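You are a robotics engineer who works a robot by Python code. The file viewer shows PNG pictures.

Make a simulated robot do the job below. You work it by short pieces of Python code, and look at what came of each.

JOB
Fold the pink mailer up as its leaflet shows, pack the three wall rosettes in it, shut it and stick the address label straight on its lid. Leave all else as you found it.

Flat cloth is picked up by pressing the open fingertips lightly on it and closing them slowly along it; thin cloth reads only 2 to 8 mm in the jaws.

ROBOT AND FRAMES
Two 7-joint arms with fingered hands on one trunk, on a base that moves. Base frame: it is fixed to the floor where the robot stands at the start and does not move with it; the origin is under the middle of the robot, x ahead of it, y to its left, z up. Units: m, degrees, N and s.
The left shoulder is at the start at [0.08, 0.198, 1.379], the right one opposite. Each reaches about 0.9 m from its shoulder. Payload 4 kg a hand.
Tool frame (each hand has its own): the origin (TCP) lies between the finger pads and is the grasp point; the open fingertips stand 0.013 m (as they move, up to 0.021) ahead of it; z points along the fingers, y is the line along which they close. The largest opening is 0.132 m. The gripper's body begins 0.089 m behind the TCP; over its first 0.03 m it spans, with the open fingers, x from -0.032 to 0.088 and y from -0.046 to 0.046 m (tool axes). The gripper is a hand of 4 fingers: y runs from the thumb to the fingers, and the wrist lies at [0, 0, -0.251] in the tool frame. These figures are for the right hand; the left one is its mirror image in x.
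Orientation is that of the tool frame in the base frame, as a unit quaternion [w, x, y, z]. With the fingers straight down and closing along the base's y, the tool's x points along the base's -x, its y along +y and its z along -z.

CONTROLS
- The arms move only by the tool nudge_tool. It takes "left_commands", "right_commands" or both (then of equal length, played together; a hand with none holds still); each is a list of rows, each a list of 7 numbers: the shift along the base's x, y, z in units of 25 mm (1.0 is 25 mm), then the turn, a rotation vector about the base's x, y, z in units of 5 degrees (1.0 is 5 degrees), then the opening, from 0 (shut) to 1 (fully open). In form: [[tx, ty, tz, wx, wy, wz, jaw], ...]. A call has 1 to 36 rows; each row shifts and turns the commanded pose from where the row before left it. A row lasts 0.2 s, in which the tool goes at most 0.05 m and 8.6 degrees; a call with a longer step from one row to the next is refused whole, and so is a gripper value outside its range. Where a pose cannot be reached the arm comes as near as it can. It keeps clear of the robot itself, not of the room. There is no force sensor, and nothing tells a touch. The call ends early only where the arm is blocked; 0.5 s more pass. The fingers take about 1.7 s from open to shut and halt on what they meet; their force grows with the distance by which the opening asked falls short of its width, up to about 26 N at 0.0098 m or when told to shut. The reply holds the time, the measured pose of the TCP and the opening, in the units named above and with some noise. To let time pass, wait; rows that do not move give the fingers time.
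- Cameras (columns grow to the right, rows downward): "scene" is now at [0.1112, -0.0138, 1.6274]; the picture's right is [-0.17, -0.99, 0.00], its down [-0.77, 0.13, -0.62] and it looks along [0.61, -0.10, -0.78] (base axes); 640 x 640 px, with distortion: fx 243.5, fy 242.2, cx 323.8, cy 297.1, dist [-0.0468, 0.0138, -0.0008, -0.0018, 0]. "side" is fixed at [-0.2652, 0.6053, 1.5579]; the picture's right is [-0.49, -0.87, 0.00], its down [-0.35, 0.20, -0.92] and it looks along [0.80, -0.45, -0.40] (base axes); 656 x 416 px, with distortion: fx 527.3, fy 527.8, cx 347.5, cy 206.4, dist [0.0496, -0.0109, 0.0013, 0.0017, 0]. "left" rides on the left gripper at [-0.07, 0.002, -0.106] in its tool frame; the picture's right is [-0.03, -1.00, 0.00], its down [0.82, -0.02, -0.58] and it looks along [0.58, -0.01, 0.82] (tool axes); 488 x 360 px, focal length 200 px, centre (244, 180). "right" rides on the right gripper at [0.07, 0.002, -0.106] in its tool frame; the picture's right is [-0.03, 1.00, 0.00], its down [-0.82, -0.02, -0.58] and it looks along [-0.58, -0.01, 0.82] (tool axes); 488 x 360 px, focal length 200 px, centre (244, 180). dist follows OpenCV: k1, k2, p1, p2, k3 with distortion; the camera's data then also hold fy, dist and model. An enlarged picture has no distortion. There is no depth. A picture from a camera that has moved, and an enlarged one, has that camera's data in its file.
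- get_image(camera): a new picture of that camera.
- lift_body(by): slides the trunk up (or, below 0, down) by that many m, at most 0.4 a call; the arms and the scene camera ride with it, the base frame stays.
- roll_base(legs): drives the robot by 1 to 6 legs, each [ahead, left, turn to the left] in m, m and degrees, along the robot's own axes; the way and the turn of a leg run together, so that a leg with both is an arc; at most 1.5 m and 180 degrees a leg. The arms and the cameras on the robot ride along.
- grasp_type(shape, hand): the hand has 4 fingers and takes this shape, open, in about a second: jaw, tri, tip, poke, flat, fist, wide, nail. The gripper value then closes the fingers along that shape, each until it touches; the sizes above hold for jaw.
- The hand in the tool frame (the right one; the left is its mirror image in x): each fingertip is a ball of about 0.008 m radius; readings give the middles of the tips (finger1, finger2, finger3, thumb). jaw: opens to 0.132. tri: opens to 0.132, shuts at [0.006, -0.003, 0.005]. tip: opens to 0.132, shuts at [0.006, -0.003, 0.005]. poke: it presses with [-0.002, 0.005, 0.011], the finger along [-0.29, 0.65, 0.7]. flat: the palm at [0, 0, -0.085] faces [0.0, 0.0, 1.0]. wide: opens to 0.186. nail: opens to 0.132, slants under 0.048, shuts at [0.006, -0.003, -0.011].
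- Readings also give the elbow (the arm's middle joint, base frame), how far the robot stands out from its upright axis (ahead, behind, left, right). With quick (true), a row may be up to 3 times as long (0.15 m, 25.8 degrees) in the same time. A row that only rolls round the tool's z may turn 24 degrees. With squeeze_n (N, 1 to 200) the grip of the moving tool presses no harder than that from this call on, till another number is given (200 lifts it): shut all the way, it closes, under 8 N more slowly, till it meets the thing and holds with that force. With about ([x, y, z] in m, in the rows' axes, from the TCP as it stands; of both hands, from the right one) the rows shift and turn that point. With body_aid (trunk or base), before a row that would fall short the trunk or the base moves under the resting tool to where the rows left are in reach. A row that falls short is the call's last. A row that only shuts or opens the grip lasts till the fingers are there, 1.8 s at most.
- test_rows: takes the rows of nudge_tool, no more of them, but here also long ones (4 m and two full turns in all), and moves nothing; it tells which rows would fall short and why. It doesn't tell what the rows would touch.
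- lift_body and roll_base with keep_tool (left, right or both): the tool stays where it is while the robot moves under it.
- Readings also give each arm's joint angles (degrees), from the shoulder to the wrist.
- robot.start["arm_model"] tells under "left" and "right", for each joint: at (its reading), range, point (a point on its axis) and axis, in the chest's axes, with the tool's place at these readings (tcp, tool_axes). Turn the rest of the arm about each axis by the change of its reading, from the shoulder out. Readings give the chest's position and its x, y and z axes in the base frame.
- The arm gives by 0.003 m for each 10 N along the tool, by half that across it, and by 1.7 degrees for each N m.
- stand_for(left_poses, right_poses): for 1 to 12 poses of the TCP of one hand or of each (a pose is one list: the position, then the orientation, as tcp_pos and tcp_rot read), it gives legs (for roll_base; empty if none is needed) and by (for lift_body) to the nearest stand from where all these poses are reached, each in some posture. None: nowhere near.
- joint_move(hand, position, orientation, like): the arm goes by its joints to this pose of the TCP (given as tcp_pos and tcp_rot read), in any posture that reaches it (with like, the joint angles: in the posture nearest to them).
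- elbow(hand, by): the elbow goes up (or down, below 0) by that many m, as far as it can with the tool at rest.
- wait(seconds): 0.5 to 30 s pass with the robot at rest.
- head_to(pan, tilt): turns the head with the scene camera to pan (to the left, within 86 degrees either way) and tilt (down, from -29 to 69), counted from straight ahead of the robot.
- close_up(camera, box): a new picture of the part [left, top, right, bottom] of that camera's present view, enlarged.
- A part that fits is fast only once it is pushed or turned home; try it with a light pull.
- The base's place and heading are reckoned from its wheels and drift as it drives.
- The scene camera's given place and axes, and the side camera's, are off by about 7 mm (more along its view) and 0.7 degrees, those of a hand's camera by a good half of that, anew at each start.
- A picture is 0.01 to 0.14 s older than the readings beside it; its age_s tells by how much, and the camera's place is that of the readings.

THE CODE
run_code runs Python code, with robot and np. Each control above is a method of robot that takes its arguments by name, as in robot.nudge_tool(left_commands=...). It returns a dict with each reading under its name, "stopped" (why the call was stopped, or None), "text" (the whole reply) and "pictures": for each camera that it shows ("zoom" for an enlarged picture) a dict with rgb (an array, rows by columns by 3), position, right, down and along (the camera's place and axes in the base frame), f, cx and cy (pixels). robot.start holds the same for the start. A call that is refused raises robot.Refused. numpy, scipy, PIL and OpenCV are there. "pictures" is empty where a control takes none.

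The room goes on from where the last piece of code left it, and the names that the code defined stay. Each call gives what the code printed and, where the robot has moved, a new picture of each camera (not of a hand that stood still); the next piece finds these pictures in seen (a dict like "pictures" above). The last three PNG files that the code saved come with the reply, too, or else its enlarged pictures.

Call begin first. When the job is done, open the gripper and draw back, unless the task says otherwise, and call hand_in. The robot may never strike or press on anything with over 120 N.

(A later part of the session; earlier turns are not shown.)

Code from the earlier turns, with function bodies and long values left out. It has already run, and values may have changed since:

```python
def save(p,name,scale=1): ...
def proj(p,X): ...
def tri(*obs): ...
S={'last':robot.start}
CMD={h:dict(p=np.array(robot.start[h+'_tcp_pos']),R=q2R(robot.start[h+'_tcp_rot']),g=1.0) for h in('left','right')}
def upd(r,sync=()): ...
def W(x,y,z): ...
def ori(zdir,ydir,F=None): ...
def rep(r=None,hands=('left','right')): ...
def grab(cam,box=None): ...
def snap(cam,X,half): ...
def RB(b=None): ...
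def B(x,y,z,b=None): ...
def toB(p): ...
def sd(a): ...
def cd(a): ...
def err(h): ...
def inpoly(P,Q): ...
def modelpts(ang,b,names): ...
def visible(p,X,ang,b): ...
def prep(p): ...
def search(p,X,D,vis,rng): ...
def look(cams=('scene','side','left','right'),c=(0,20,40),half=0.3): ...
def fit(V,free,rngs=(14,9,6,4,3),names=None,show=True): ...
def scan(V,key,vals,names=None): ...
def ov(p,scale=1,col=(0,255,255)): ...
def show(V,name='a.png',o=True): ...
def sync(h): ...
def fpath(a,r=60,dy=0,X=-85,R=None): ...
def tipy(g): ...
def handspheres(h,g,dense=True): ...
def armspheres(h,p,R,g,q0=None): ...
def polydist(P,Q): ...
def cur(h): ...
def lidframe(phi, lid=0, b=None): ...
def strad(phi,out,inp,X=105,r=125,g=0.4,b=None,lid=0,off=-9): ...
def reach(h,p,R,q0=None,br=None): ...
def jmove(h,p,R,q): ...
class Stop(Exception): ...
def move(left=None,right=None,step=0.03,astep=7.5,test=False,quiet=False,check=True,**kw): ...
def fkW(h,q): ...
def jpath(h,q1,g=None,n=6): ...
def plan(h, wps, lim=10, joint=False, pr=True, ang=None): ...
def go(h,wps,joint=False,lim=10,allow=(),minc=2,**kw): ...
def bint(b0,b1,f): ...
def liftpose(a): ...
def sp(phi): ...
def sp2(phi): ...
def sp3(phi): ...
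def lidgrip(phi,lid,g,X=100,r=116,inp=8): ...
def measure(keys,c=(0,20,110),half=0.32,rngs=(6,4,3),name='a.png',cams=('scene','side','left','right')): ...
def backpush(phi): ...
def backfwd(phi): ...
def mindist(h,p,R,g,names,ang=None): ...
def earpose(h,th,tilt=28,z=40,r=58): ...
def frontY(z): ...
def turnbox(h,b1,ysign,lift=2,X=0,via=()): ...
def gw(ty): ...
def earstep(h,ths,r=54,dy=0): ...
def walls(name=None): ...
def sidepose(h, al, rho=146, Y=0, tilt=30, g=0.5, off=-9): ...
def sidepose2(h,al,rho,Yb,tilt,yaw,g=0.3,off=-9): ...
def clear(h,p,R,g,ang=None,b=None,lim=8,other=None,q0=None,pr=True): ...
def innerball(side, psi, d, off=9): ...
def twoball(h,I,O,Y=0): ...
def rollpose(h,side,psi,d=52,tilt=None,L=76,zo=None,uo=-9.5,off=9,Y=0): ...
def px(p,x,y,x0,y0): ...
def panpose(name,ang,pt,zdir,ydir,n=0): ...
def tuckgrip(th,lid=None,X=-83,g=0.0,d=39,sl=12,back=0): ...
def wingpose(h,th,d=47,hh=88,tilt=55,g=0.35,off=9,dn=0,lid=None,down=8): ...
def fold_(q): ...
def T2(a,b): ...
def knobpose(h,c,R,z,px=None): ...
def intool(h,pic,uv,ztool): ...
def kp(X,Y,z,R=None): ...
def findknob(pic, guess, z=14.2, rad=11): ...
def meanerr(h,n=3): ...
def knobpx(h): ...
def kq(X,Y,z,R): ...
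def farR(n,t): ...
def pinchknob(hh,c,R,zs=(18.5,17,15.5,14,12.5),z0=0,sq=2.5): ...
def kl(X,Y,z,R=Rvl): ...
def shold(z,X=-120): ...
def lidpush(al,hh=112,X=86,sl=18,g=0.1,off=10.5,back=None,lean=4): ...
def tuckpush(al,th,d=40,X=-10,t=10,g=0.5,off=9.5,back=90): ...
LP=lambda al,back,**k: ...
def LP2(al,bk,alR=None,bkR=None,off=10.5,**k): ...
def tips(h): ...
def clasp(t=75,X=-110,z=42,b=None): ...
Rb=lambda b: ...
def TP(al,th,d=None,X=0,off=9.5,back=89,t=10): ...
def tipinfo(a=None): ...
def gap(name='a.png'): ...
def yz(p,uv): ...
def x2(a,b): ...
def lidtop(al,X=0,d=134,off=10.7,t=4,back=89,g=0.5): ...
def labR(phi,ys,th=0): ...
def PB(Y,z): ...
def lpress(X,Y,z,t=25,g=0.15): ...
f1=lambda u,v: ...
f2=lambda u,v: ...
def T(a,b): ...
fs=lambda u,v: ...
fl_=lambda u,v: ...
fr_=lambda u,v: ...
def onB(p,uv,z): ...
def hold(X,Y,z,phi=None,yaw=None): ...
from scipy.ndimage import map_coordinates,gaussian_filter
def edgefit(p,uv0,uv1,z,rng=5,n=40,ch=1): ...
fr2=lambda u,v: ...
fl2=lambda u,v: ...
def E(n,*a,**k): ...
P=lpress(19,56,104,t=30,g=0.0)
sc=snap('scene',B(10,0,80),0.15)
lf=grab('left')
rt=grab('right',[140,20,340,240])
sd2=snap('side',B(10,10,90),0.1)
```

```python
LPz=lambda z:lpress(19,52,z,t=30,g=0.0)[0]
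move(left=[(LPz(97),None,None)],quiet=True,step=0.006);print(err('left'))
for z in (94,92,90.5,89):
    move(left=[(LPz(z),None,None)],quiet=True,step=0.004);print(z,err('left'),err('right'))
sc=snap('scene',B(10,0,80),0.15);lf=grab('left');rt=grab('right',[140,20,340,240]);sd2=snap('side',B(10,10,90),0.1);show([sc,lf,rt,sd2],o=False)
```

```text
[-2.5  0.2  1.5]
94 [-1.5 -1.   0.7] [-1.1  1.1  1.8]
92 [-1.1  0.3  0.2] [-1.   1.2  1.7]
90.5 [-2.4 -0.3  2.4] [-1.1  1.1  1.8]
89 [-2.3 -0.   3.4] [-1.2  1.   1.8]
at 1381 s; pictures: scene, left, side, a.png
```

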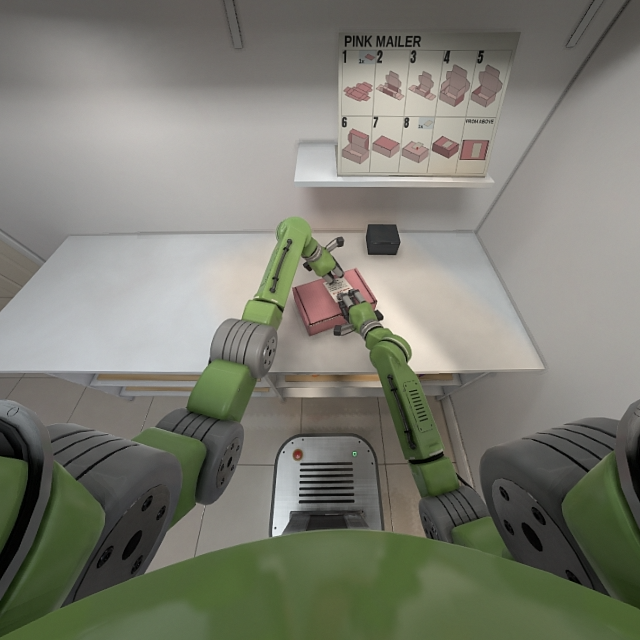

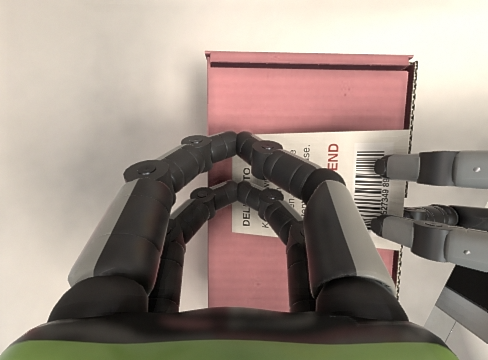

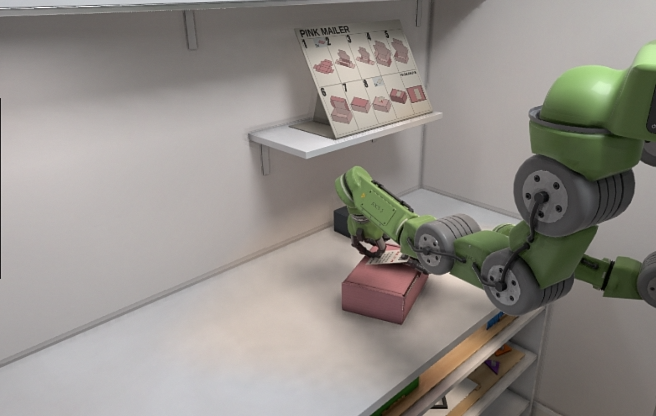

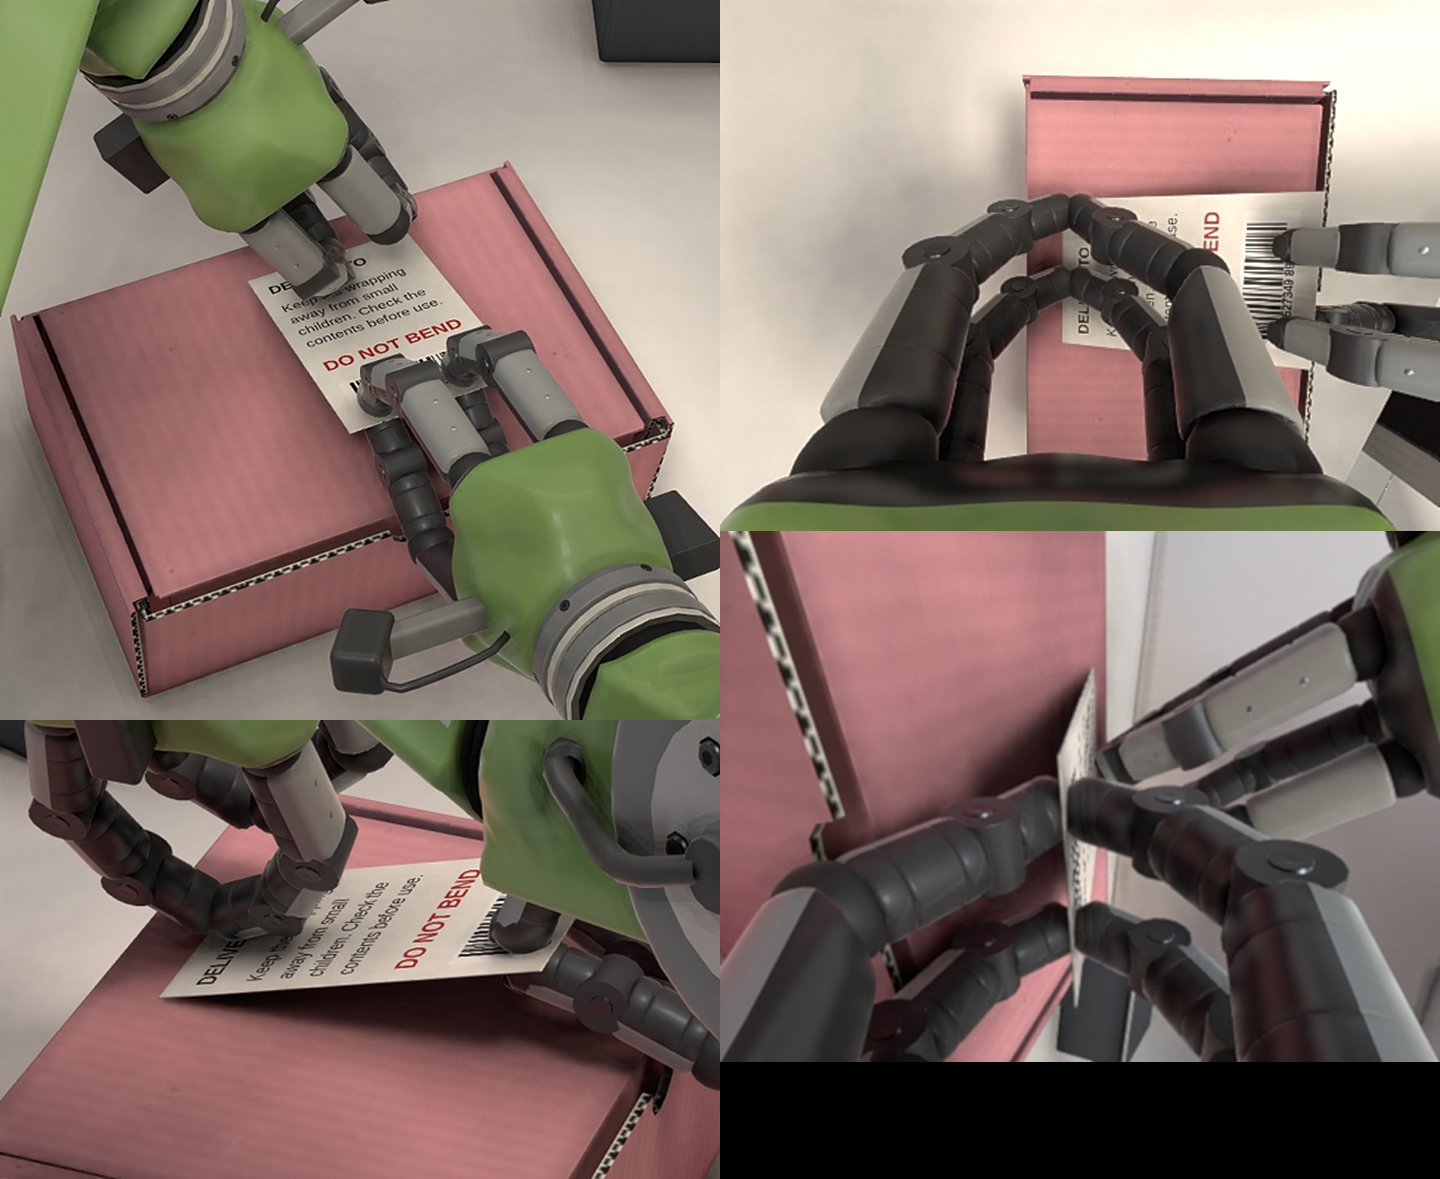

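```python
ey=RB().apply([0,1,0]);p=CMD['right']['p']
move(right=[(None,None,0.05)],squeeze_n=200)
sdA=snap('side',B(10,10,90),0.1)
move(right=[(p-ey*0.010,None,None),(p-ey*0.018,None,None),(p-ey*0.032,None,None)],left=[(LPz(88.7),None,None),(LPz(87.3),None,None),(LPz(86),None,None)],step=0.003)
sc=snap('scene',B(10,0,80),0.15);rt=grab('right',[140,20,340,240]);sd2=snap('side',B(10,10,90),0.1);show([sc,sdA,rt,sd2],o=False)
```

```text
right W [ 68.4 199.2 111.6] err [-1.2  1.1  1.8] deg [-0.3 -0.  -0.4] w 0.0074 J [-12 -41  45  92  26 -32 -11]
 t 1382.0 chest z 1.2945
left W [ 45.8 295.8 102.2] err [-1.3 -0.3  2.9] deg [-0.  -0.2 -0.2] w 0.0 J [-13  17  54  27  55 -97  63]
right W [ 80.8 168.6 112.1] err [-0.   0.5  2.3] deg [-0.3 -0.  -0.4] w 0.0072 J [-10 -46  44  97  30 -31 -16]
 t 1385.1 chest z 1.2945
at 1385 s; pictures: scene, right, side, a.png
```

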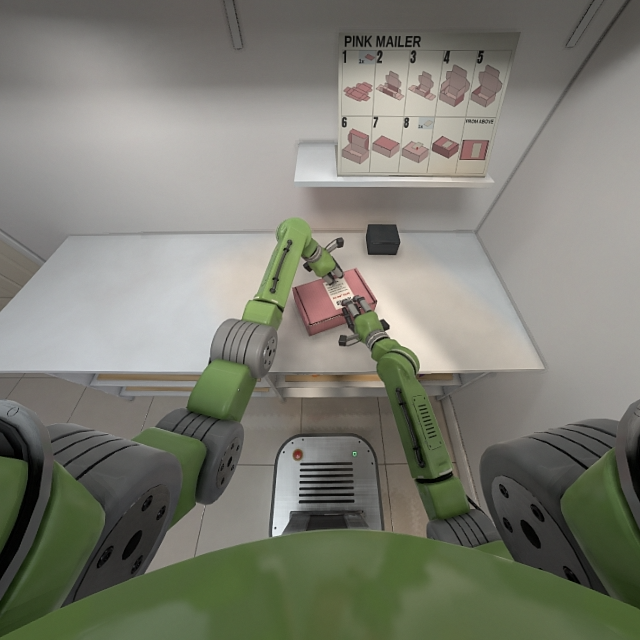

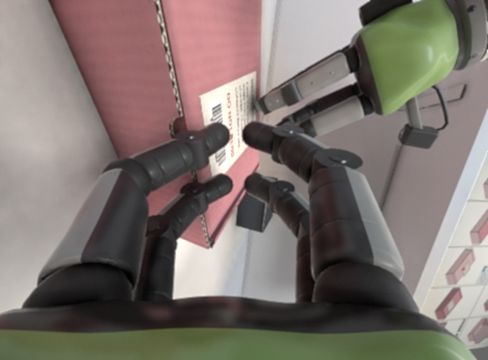

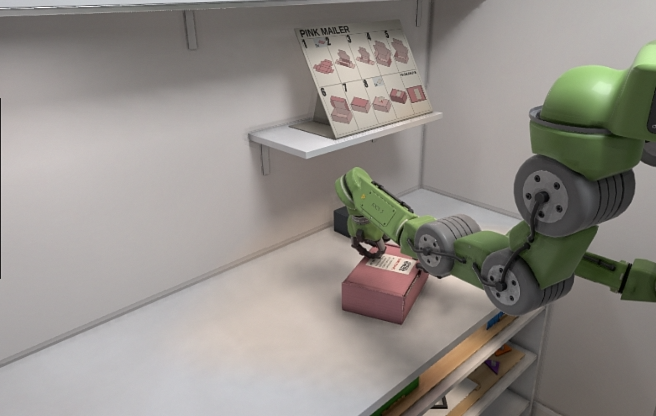

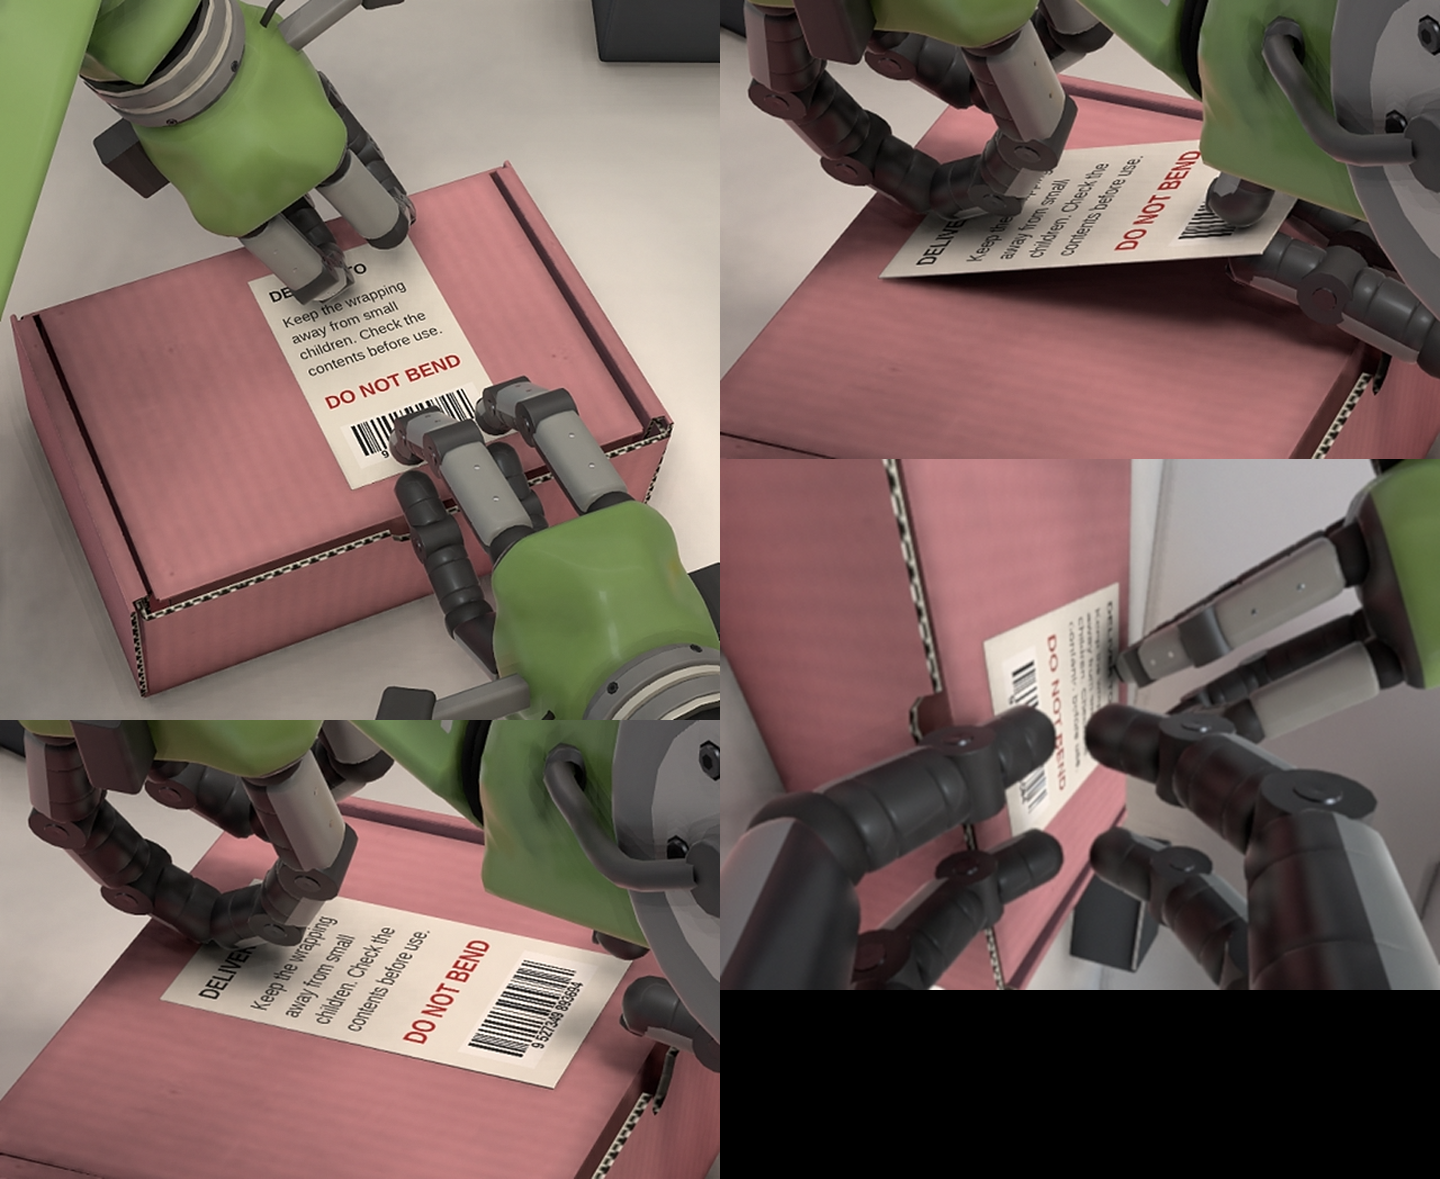

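```python
p=CMD['right']['p']
go('right',[(p+np.array([0,0,0.04]),None,0.3),(W(230,230,170),labR(35,1,10),0.6),(W(320,260,170),labR(45,1,5),1.0)],allow=('lid','front','tuck'))
def dab(X,Y,z):
    P=lambda z:lpress(X,Y,z,t=30,g=0.0)[0]
    p=CMD['left']['p'];up=np.array([0,0,(100-toB(p+CMD['left']['R'].apply([0.018,0,0.005]))[2])/1000])
    move(left=[(p+up,None,None),(P(100),None,None),(P(92),None,None)],step=0.012,quiet=True);e0=err('left')
    move(left=[(P(z),None,None)],step=0.003,quiet=True);r=robot.wait(seconds=0.7);S['last']=r;print(X,Y,z,'free',e0,'pressed',err('left'))
move(left=[(LPz(84.5),None,None)],step=0.003);robot.wait(seconds=0.7)
dab(-2,40,85);dab(42,40,85);dab(20,3,84)
sc=snap('scene',B(10,0,80),0.15);sd2=snap('side',B(10,0,70),0.14);show([sc,sd2],o=False)
```

```text
right W [320.4 261.4 172.2] err [0.4 1.4 2.2] deg [-0.1  0.2 -0.1] w 0.1319 J [ 21 -20  66  73  46 -92   4]
 t 1388.3 chest z 1.2867
left W [ 46.2 295.9 102.1] err [-0.9 -0.2  4.3] deg [ 0.1 -0.2 -0.1] w 0.0 J [-13  17  55  27  55 -98  64]
 t 1388.8 chest z 1.2872
-2 40 85 free [-0.5 -0.4 -0.5] pressed [-0.8  0.2  3.4]
42 40 85 free [-2.6 -0.1  0.3] pressed [-2.2  1.1  3. ]
20 3 84 free [-2.  -0.7  0.2] pressed [-1.4 -0.7  3.5]
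at 1400 s; pictures: scene, right, left, side, a.png
```

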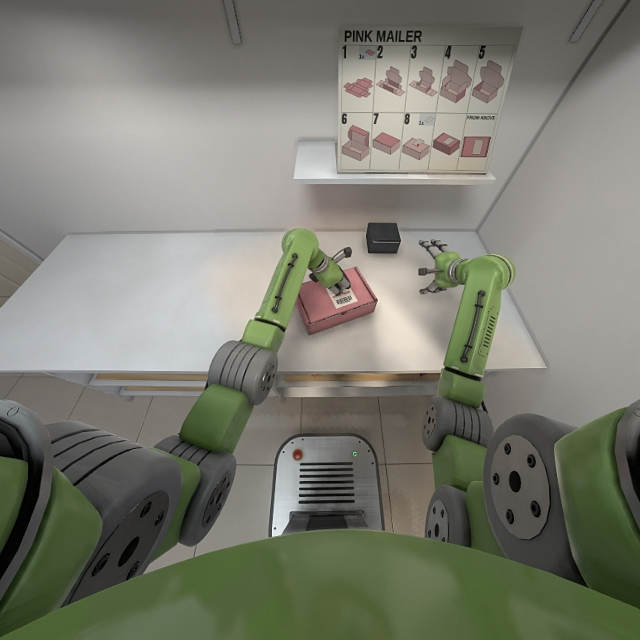

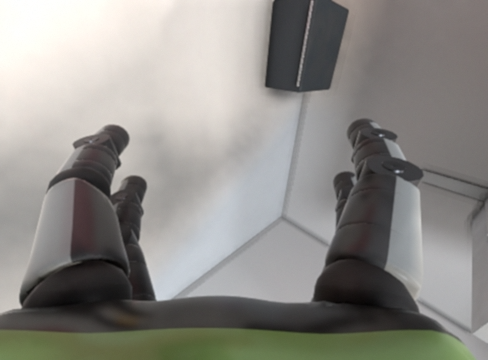

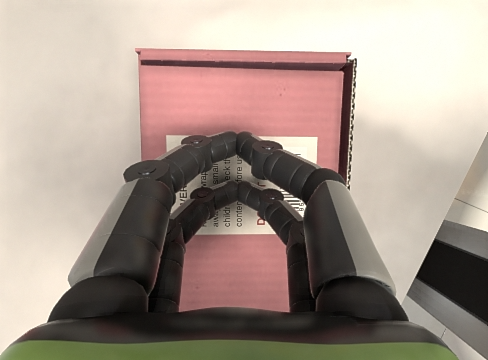

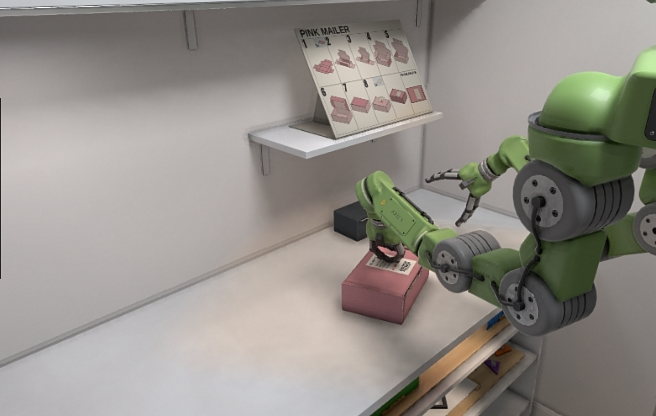

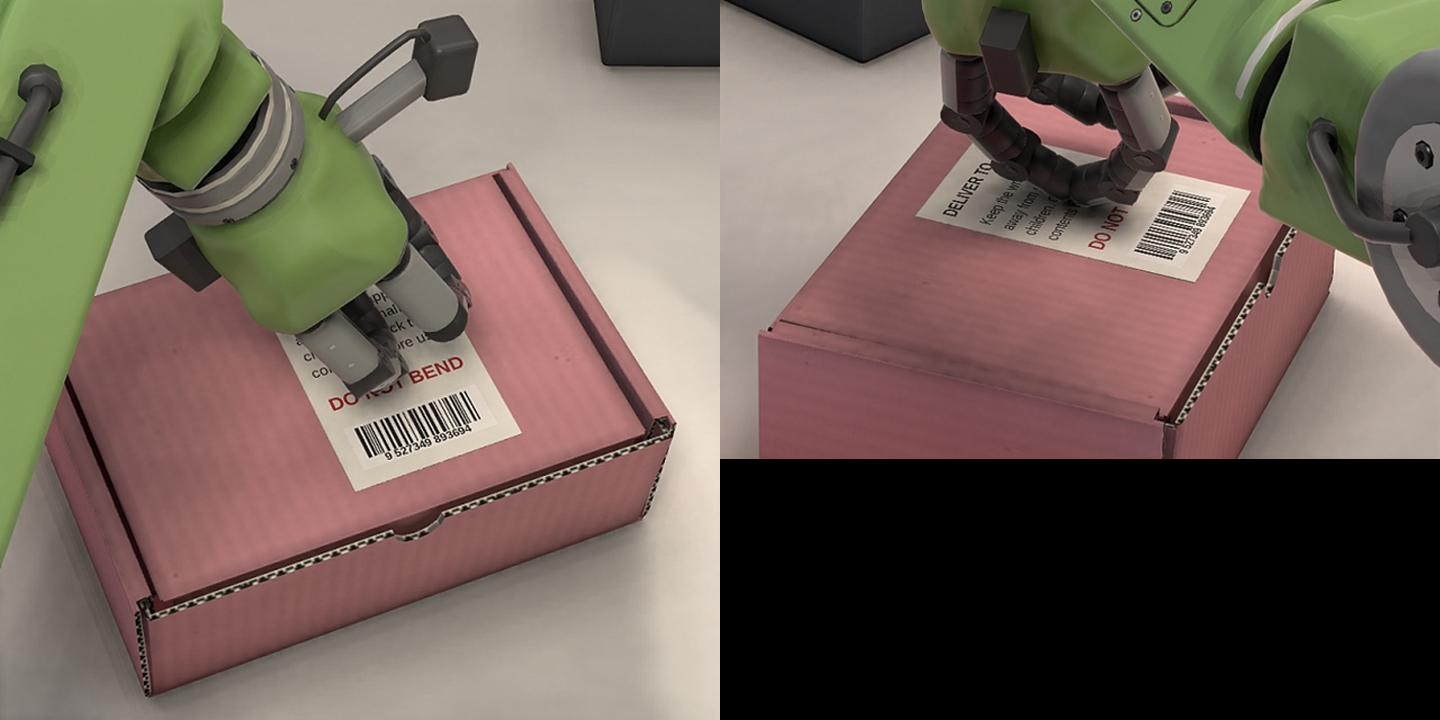

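```python
dab(-2,-38,83.5);dab(42,-38,83.5)
move(left=[(lpress(42,-38,105,t=30)[0],None,None),(lpress(-90,0,165,t=30)[0],None,0.3)],step=0.02)
robot.wait(seconds=1)
sc=snap('scene',B(0,0,70),0.16);lf=grab('left');sd2=snap('side',B(0,0,60),0.16);show([sc,sd2,lf],o=False)
def labmeas(p):
    out={}
    for n,a,b,rng in (('lab far',(-17,57),(57,57),6),('lab near',(-17,-56),(57,-56),6),('lab left',(-18,-55),(-18,55),6),('lab right',(57,-55),(57,55),6),('lid back',(-60,76),(100,76),5),('lid right',(106.5,-60),(106.5,60),3)):
        uv=proj(p,np.array([B(*a,78.5),B(*b,78.5)]))
        try: out[n]=edgefit(p,uv[0],uv[1],78.5,rng=rng)
        except Exception as e: out[n]=None
        print(n,out[n])
    return out
M0=labmeas(sc)
```

```text
-2 -38 83.5 free [-0.3 -0.9  1.7] pressed [-1.  -0.4  2.5]
42 -38 83.5 free [-1.   0.6  1. ] pressed [-1.6 -0.6  3.4]
left W [-39.  208.8 177.8] err [-2.4 -0.3 -0.5] deg [ 0.1 -0.2 -0.1] w 0.0386 J [  -5  -13   86   41   70 -122   76]
 t 1408.9 chest z 1.2837
lab far (array([19.8, 57.3]), np.float64(0.81), np.float64(0.02))
lab near (array([ 19.5, -57.8]), np.float64(0.83), np.float64(0.03))
lab left (array([-18. ,  -1.5]), np.float64(0.3), np.float64(0.01))
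lab right (array([57.1, -1.5]), np.float64(0.04), np.float64(0.01))
lid back (array([24.3, 76.2]), np.float64(0.48), np.float64(0.03))
lid right (array([105.3,  -2.1]), np.float64(-0.33), np.float64(0.04))
at 1410 s; pictures: scene, left, side, a.png
```

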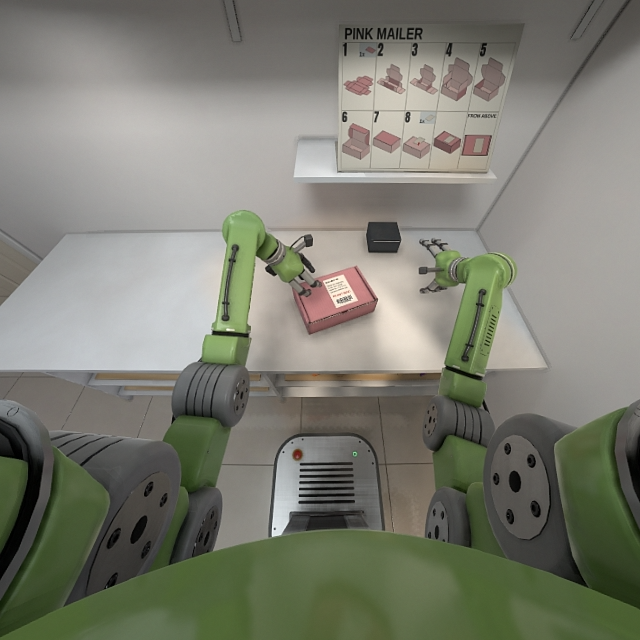

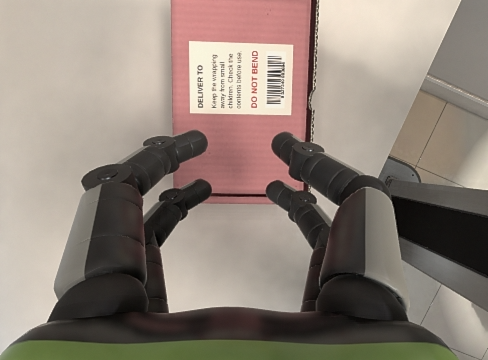

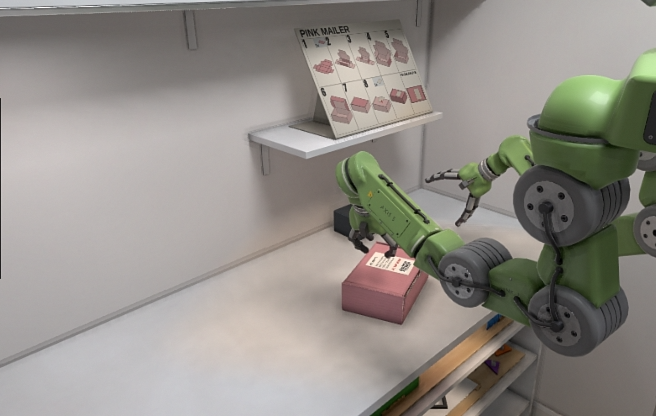

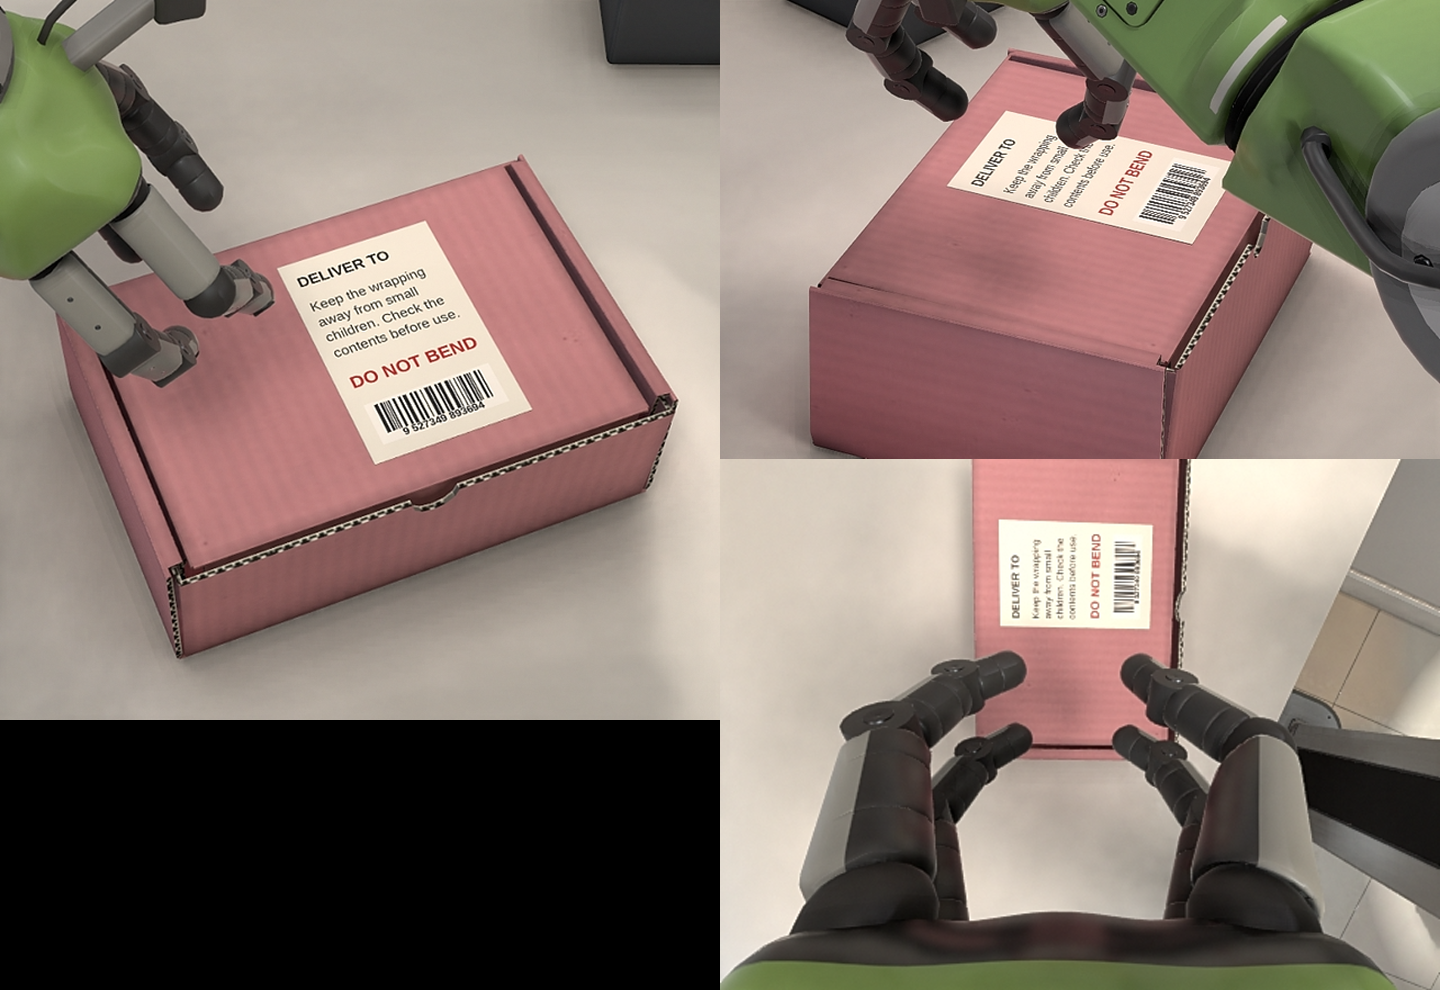

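```python
Pz=lambda X,z:lpress(X,0,z,t=30,g=0.0)[0]
go('left',[lpress(20,0,110,t=30,g=0.0)],step=0.02)
move(left=[(Pz(20,92),None,None)],step=0.008,quiet=True);print(err('left'))
move(left=[(Pz(20,85),None,None)],step=0.003,quiet=True);print(err('left'))
move(left=[(Pz(26,85),None,None)],step=0.002,quiet=True);print(err('left'))
move(left=[(Pz(26,100),None,None)],step=0.005,quiet=True)
move(left=[(lpress(-90,0,165,t=30)[0],None,0.3)],step=0.02)
sc=snap('scene',B(0,0,70),0.16);M1=labmeas(sc);show([sc],o=False)
```

```text
left W [ 64.5 248.  124.3] err [-1.8  0.1  1. ] deg [-0.1 -0.  -0.1] w 0.0 J [ -16    3   68   33   56 -103   72]
 t 1411.8 chest z 1.2901
[-1.2 -1.8  0.5]
[-1.4  1.3  3.3]
[-1.7  1.1  2.6]
left W [-38.2 210.3 179.4] err [-1.5  1.1  1.1] deg [ 0.1 -0.1  0. ] w 0.0396 J [  -5  -14   87   38   67 -119   73]
 t 1417.4 chest z 1.2961
lab far (array([19.8, 57.4]), np.float64(0.8), np.float64(0.02))
lab near (array([ 19.5, -57.6]), np.float64(0.84), np.float64(0.03))
lab left (array([-18.1,  -1.5]), np.float64(0.31), np.float64(0.03))
lab right (array([57. , -1.4]), np.float64(0.06), np.float64(0.01))
lid back None
lid right (array([105.2,  -2. ]), np.float64(-0.3), np.float64(0.04))
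at 1417 s; pictures: scene, side, a.png
```

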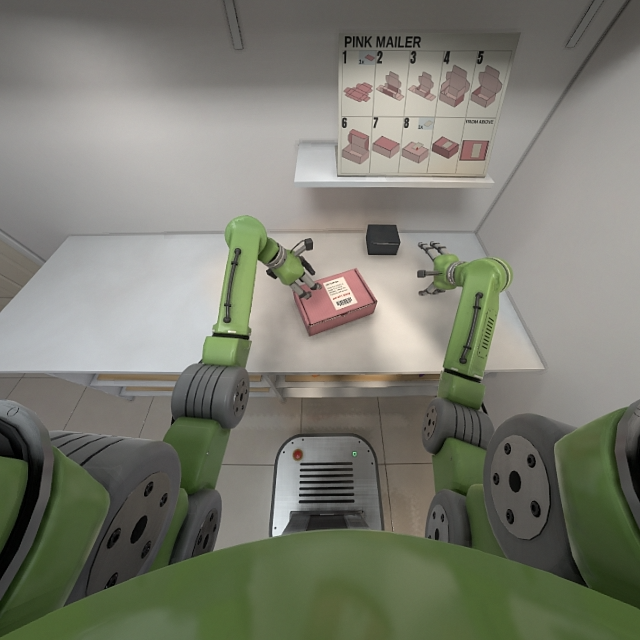

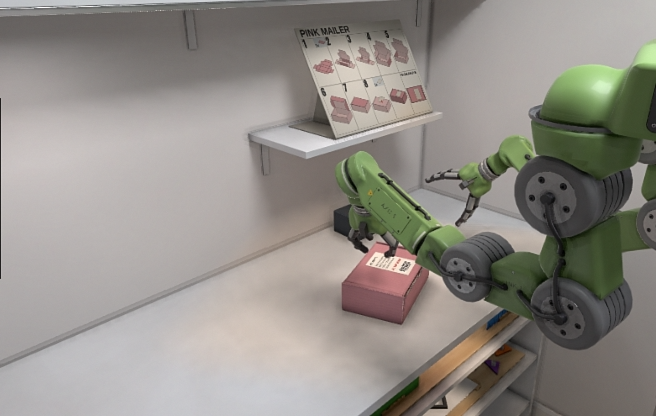

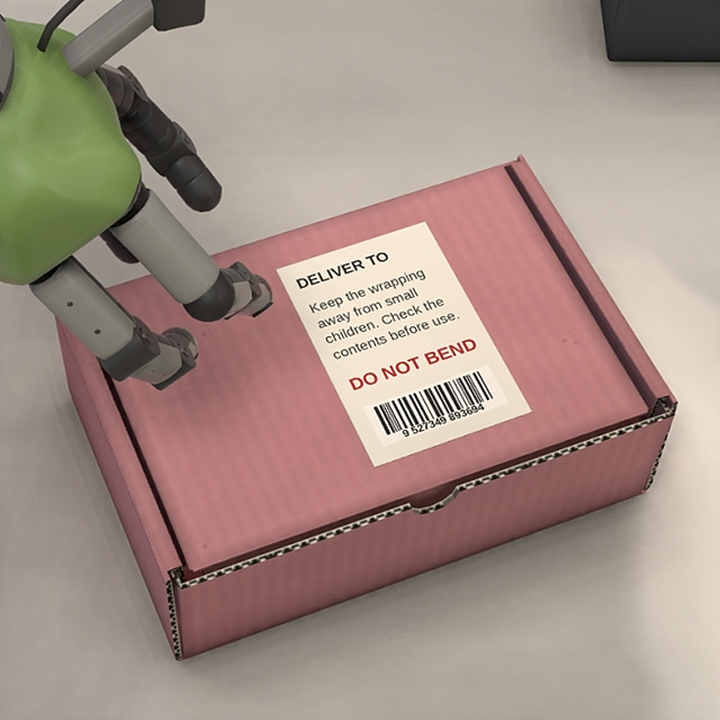

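```python
Pz=lambda X,z:lpress(X,0,z,t=55,g=0.15)[0]
go('left',[lpress(10,0,125,t=55,g=0.15),lpress(20,0,100,t=55,g=0.15)],step=0.02)
move(left=[(Pz(20,90),None,None)],step=0.006,quiet=True);print(err('left'))
move(left=[(Pz(20,83.5),None,None)],step=0.003,quiet=True);print(err('left'))
move(left=[(Pz(27,83.5),None,None)],step=0.002,quiet=True);print(err('left'))
move(left=[(Pz(27,100),None,None)],step=0.005,quiet=True)
move(left=[(lpress(-110,0,165,t=30)[0],lpress(-90,0,165,t=30)[1],0.3)],step=0.02)
sc=snap('scene',B(0,0,70),0.16);show([sc],o=False)
def labmeas2(p,dx):
    for n,a,b,rng in (('lab far',(-17,57),(57,57),6),('lab near',(-17,-56),(57,-56),6),('lab left',(-18,-55),(-18,55),8),('lab right',(57,-55),(57,55),8),('lid back',(0,76),(100,76),5)):
        uv=proj(p,np.array([B(a[0]+dx,a[1],78.5),B(b[0]+dx,b[1],78.5)]));E(n,p,uv[0],uv[1],78.5,rng=rng)
labmeas2(sc,3)
```

```text
left W [ 58.6 247.5 116.9] err [-1.3  2.1 -0.7] deg [ 0.  -0.1 -0.2] w 0.0199 J [ -7  -9  65  41  74 -84  47]
 t 1419.3 chest z 1.2963
[-2.7 -1.3  1. ]
[-2.7  1.7  4.5]
[-4.  -0.1  4. ]
left W [-57.  203.1 180.2] err [-1.6  1.   1.9] deg [-0.1 -0.2  0.1] w 0.0389 J [  -2  -16   88   41   70 -122   73]
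 t 1425.5 chest z 1.2945
lab far (array([22.8, 57.5]), np.float64(0.81), np.float64(0.02))
lab near (array([ 22.5, -57.5]), np.float64(0.84), np.float64(0.04))
lab left (array([-18. ,  -4.3]), np.float64(0.3), np.float64(0.02))
lab right (array([57.1, -2. ]), np.float64(0.06), np.float64(0.01))
lid back (array([52.7, 76.6]), np.float64(0.51), np.float64(0.03))
at 1426 s; pictures: scene, left, side, a.png
```

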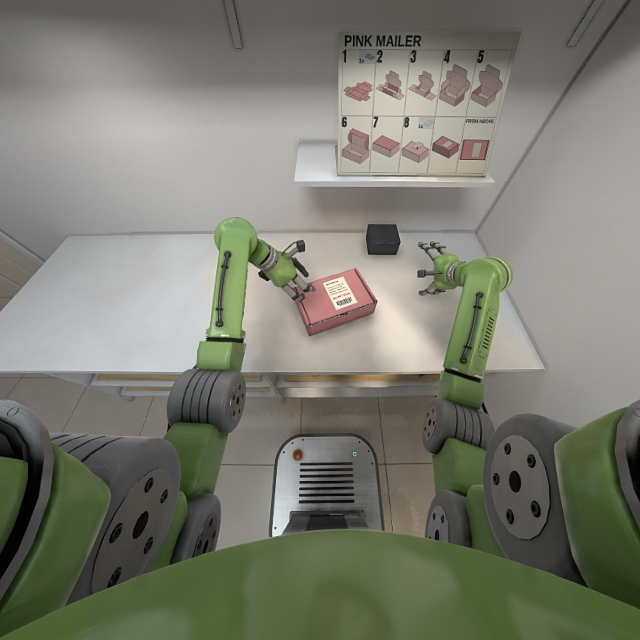

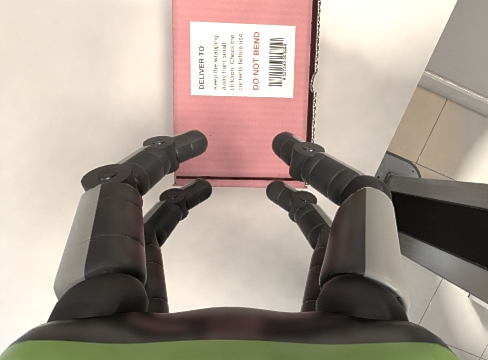

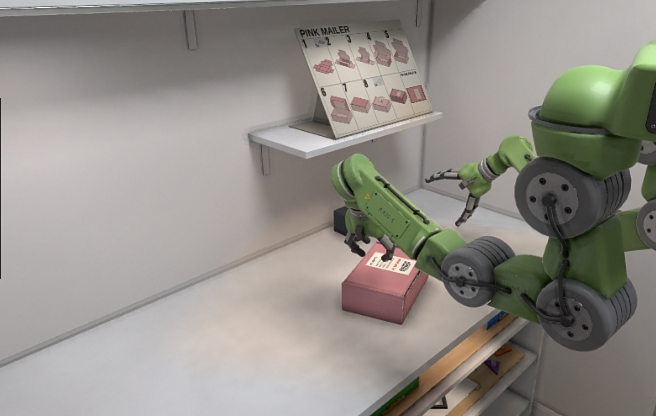

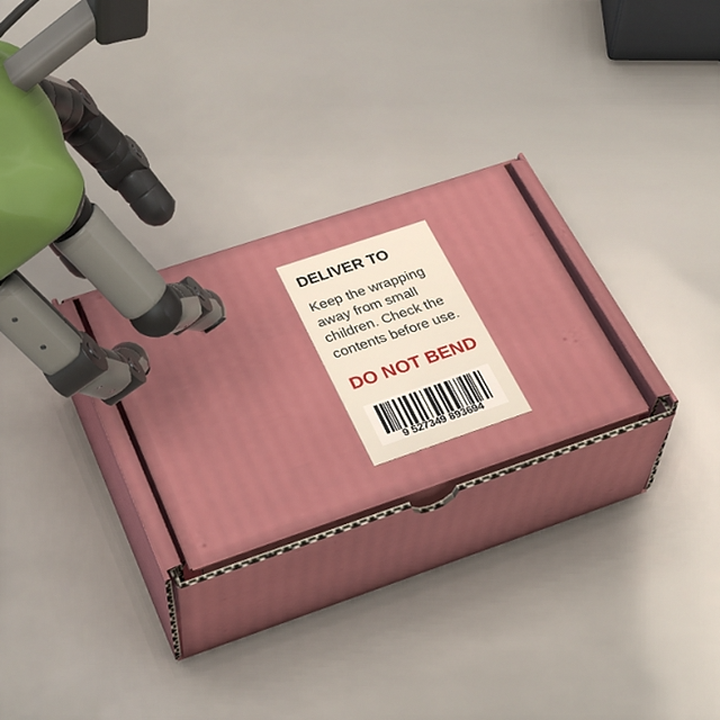

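```python
go('left',[(W(-200,200,200),ori([sd(35),0,-cd(35)],[0,1,0]),1.0),(W(-290,190,200),None,1.0)])
go('right',[(W(370,240,200),None,1.0)])
r=robot.lift_body(by=0.07);upd(r,['left','right']);rep()
robot.wait(seconds=5)
V=look(cams=('scene','side'),c=(0,0,45),half=0.17);fit(V,['x','y','th','lid','back','front'],rngs=(4,3));show(V,o=False)
a=snap('scene',W(150,400,150),0.55);b=grab('side',[200,0,520,380]);show([a,b],'b.png',o=False)
save(robot.start['pictures']['scene']['rgb'],'c.png')
```

```text
left W [-290.9  189.2  200.1] err [-0.9 -0.8  0.1] deg [0.1 0.1 0.2] w 0.1314 J [  28   13   81    8  101 -156   50]
 t 1428.4 chest z 1.2925
right W [370.  241.2 202.6] err [-0.   1.2  2.6] deg [ 0.2  0.1 -0.1] w 0.1319 J [ 29 -22  73  68  53 -96  -1]
 t 1429.5 chest z 1.2985
left W [-292.1  188.6  270.4] err [0. 0. 0.] deg [0. 0. 0.] w 0.1314 J [  29   13   80    9  100 -155   50]
right W [368.5 242.  272. ] err [0. 0. 0.] deg [0. 0. 0.] w 0.1319 J [ 29 -22  73  68  53 -96  -1]
 t 1430.7 chest z 1.3679
fit {'x': 34.8, 'y': 235.9, 'th': 20.7, 'lid': 90.4, 'back': 89.9, 'front': 87.8} score 0.471
at 1436 s; pictures: scene, right, left, side, a.png, b.png, c.png
```

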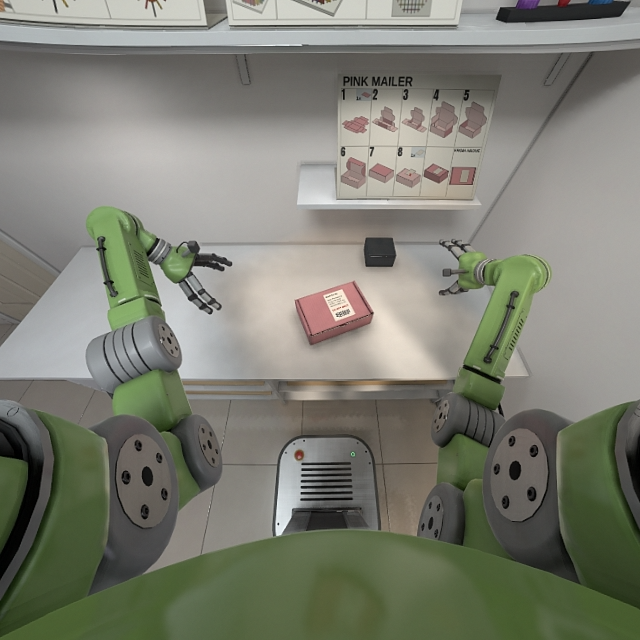

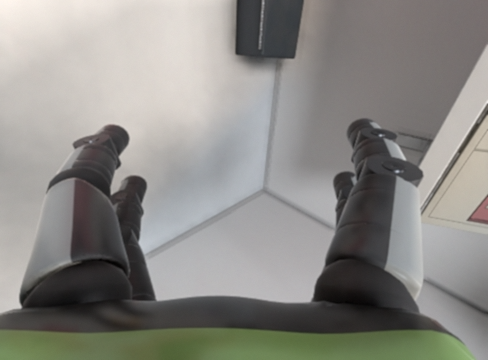

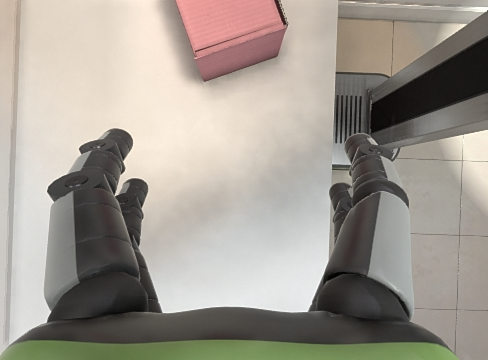

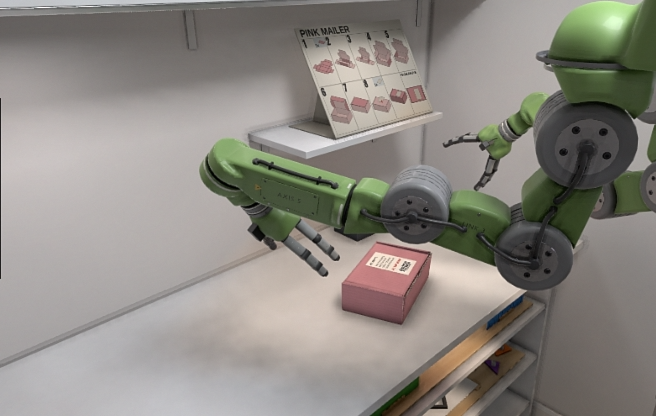

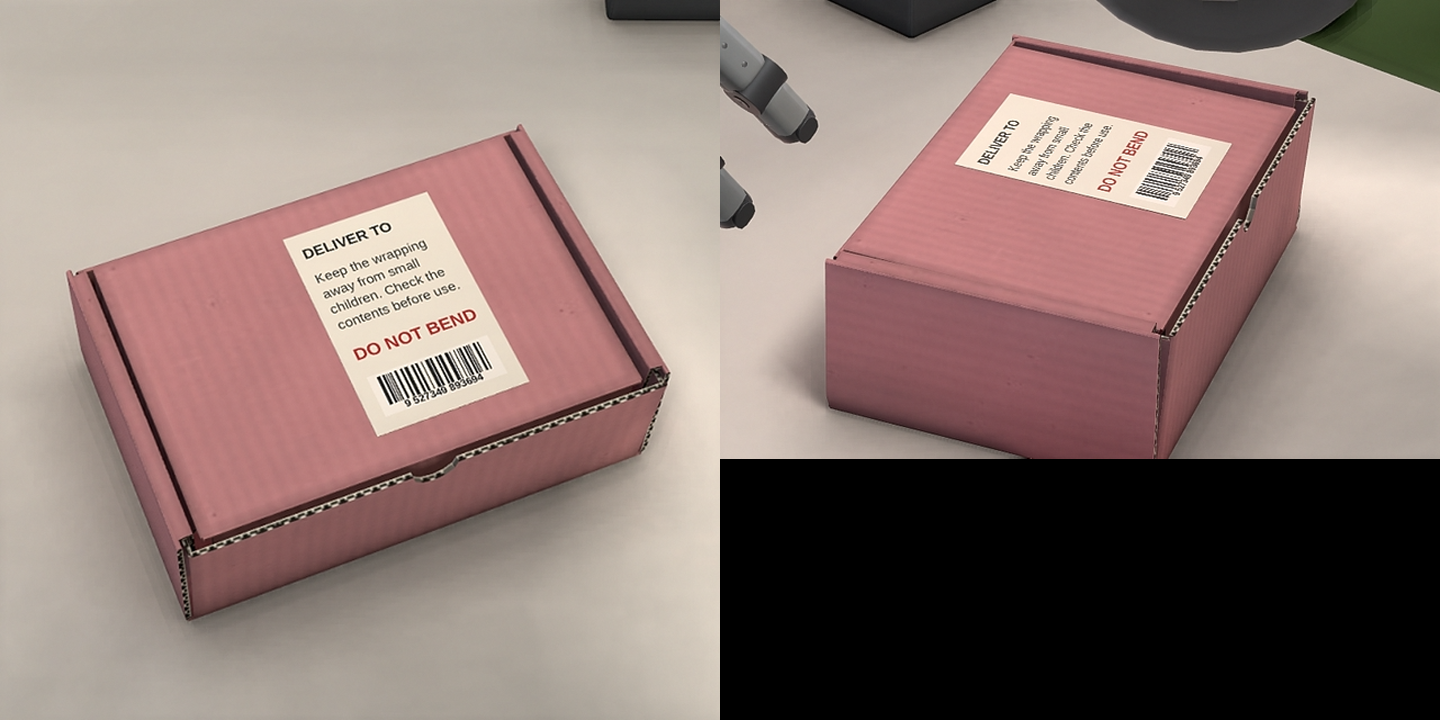

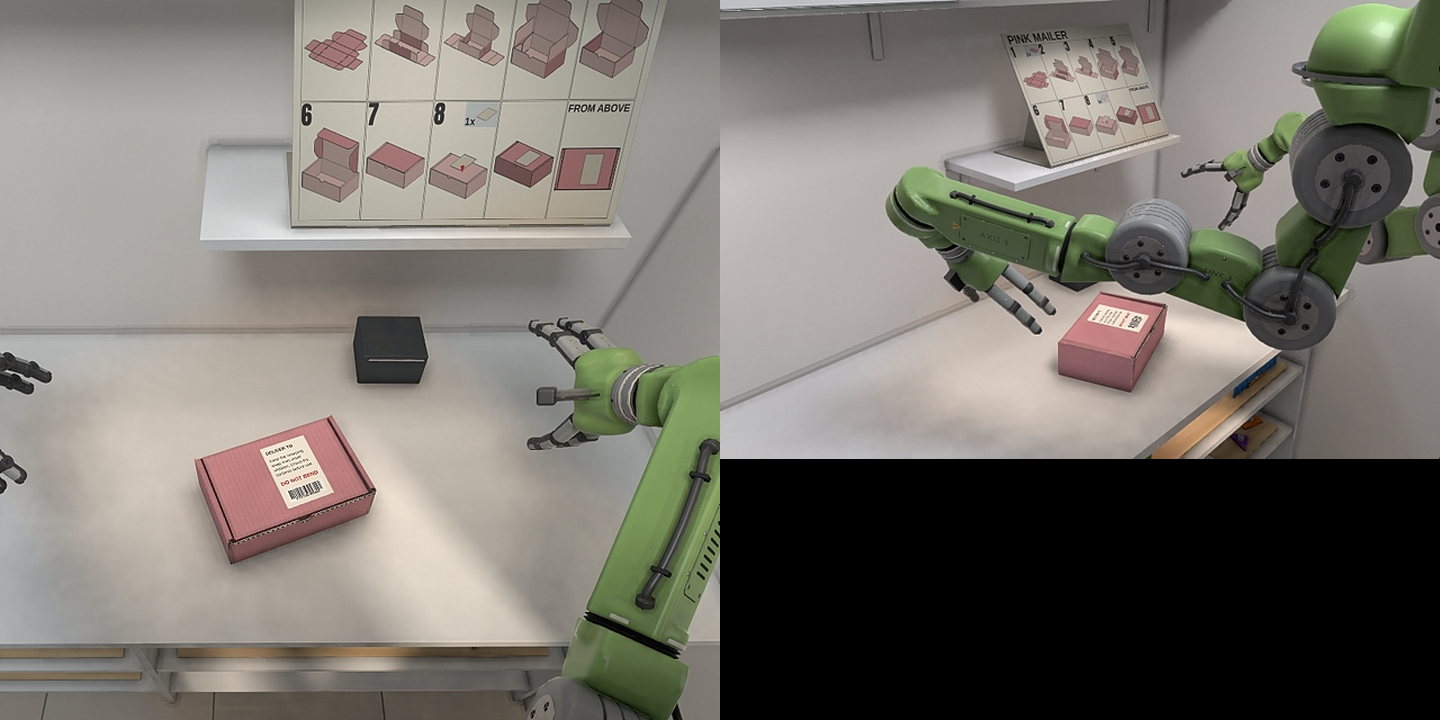

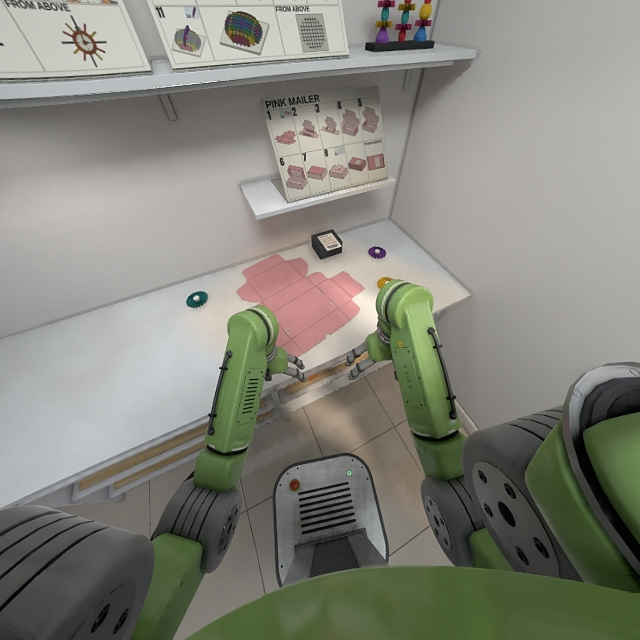

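Request:
hand_in()

```text
Handed in.
```

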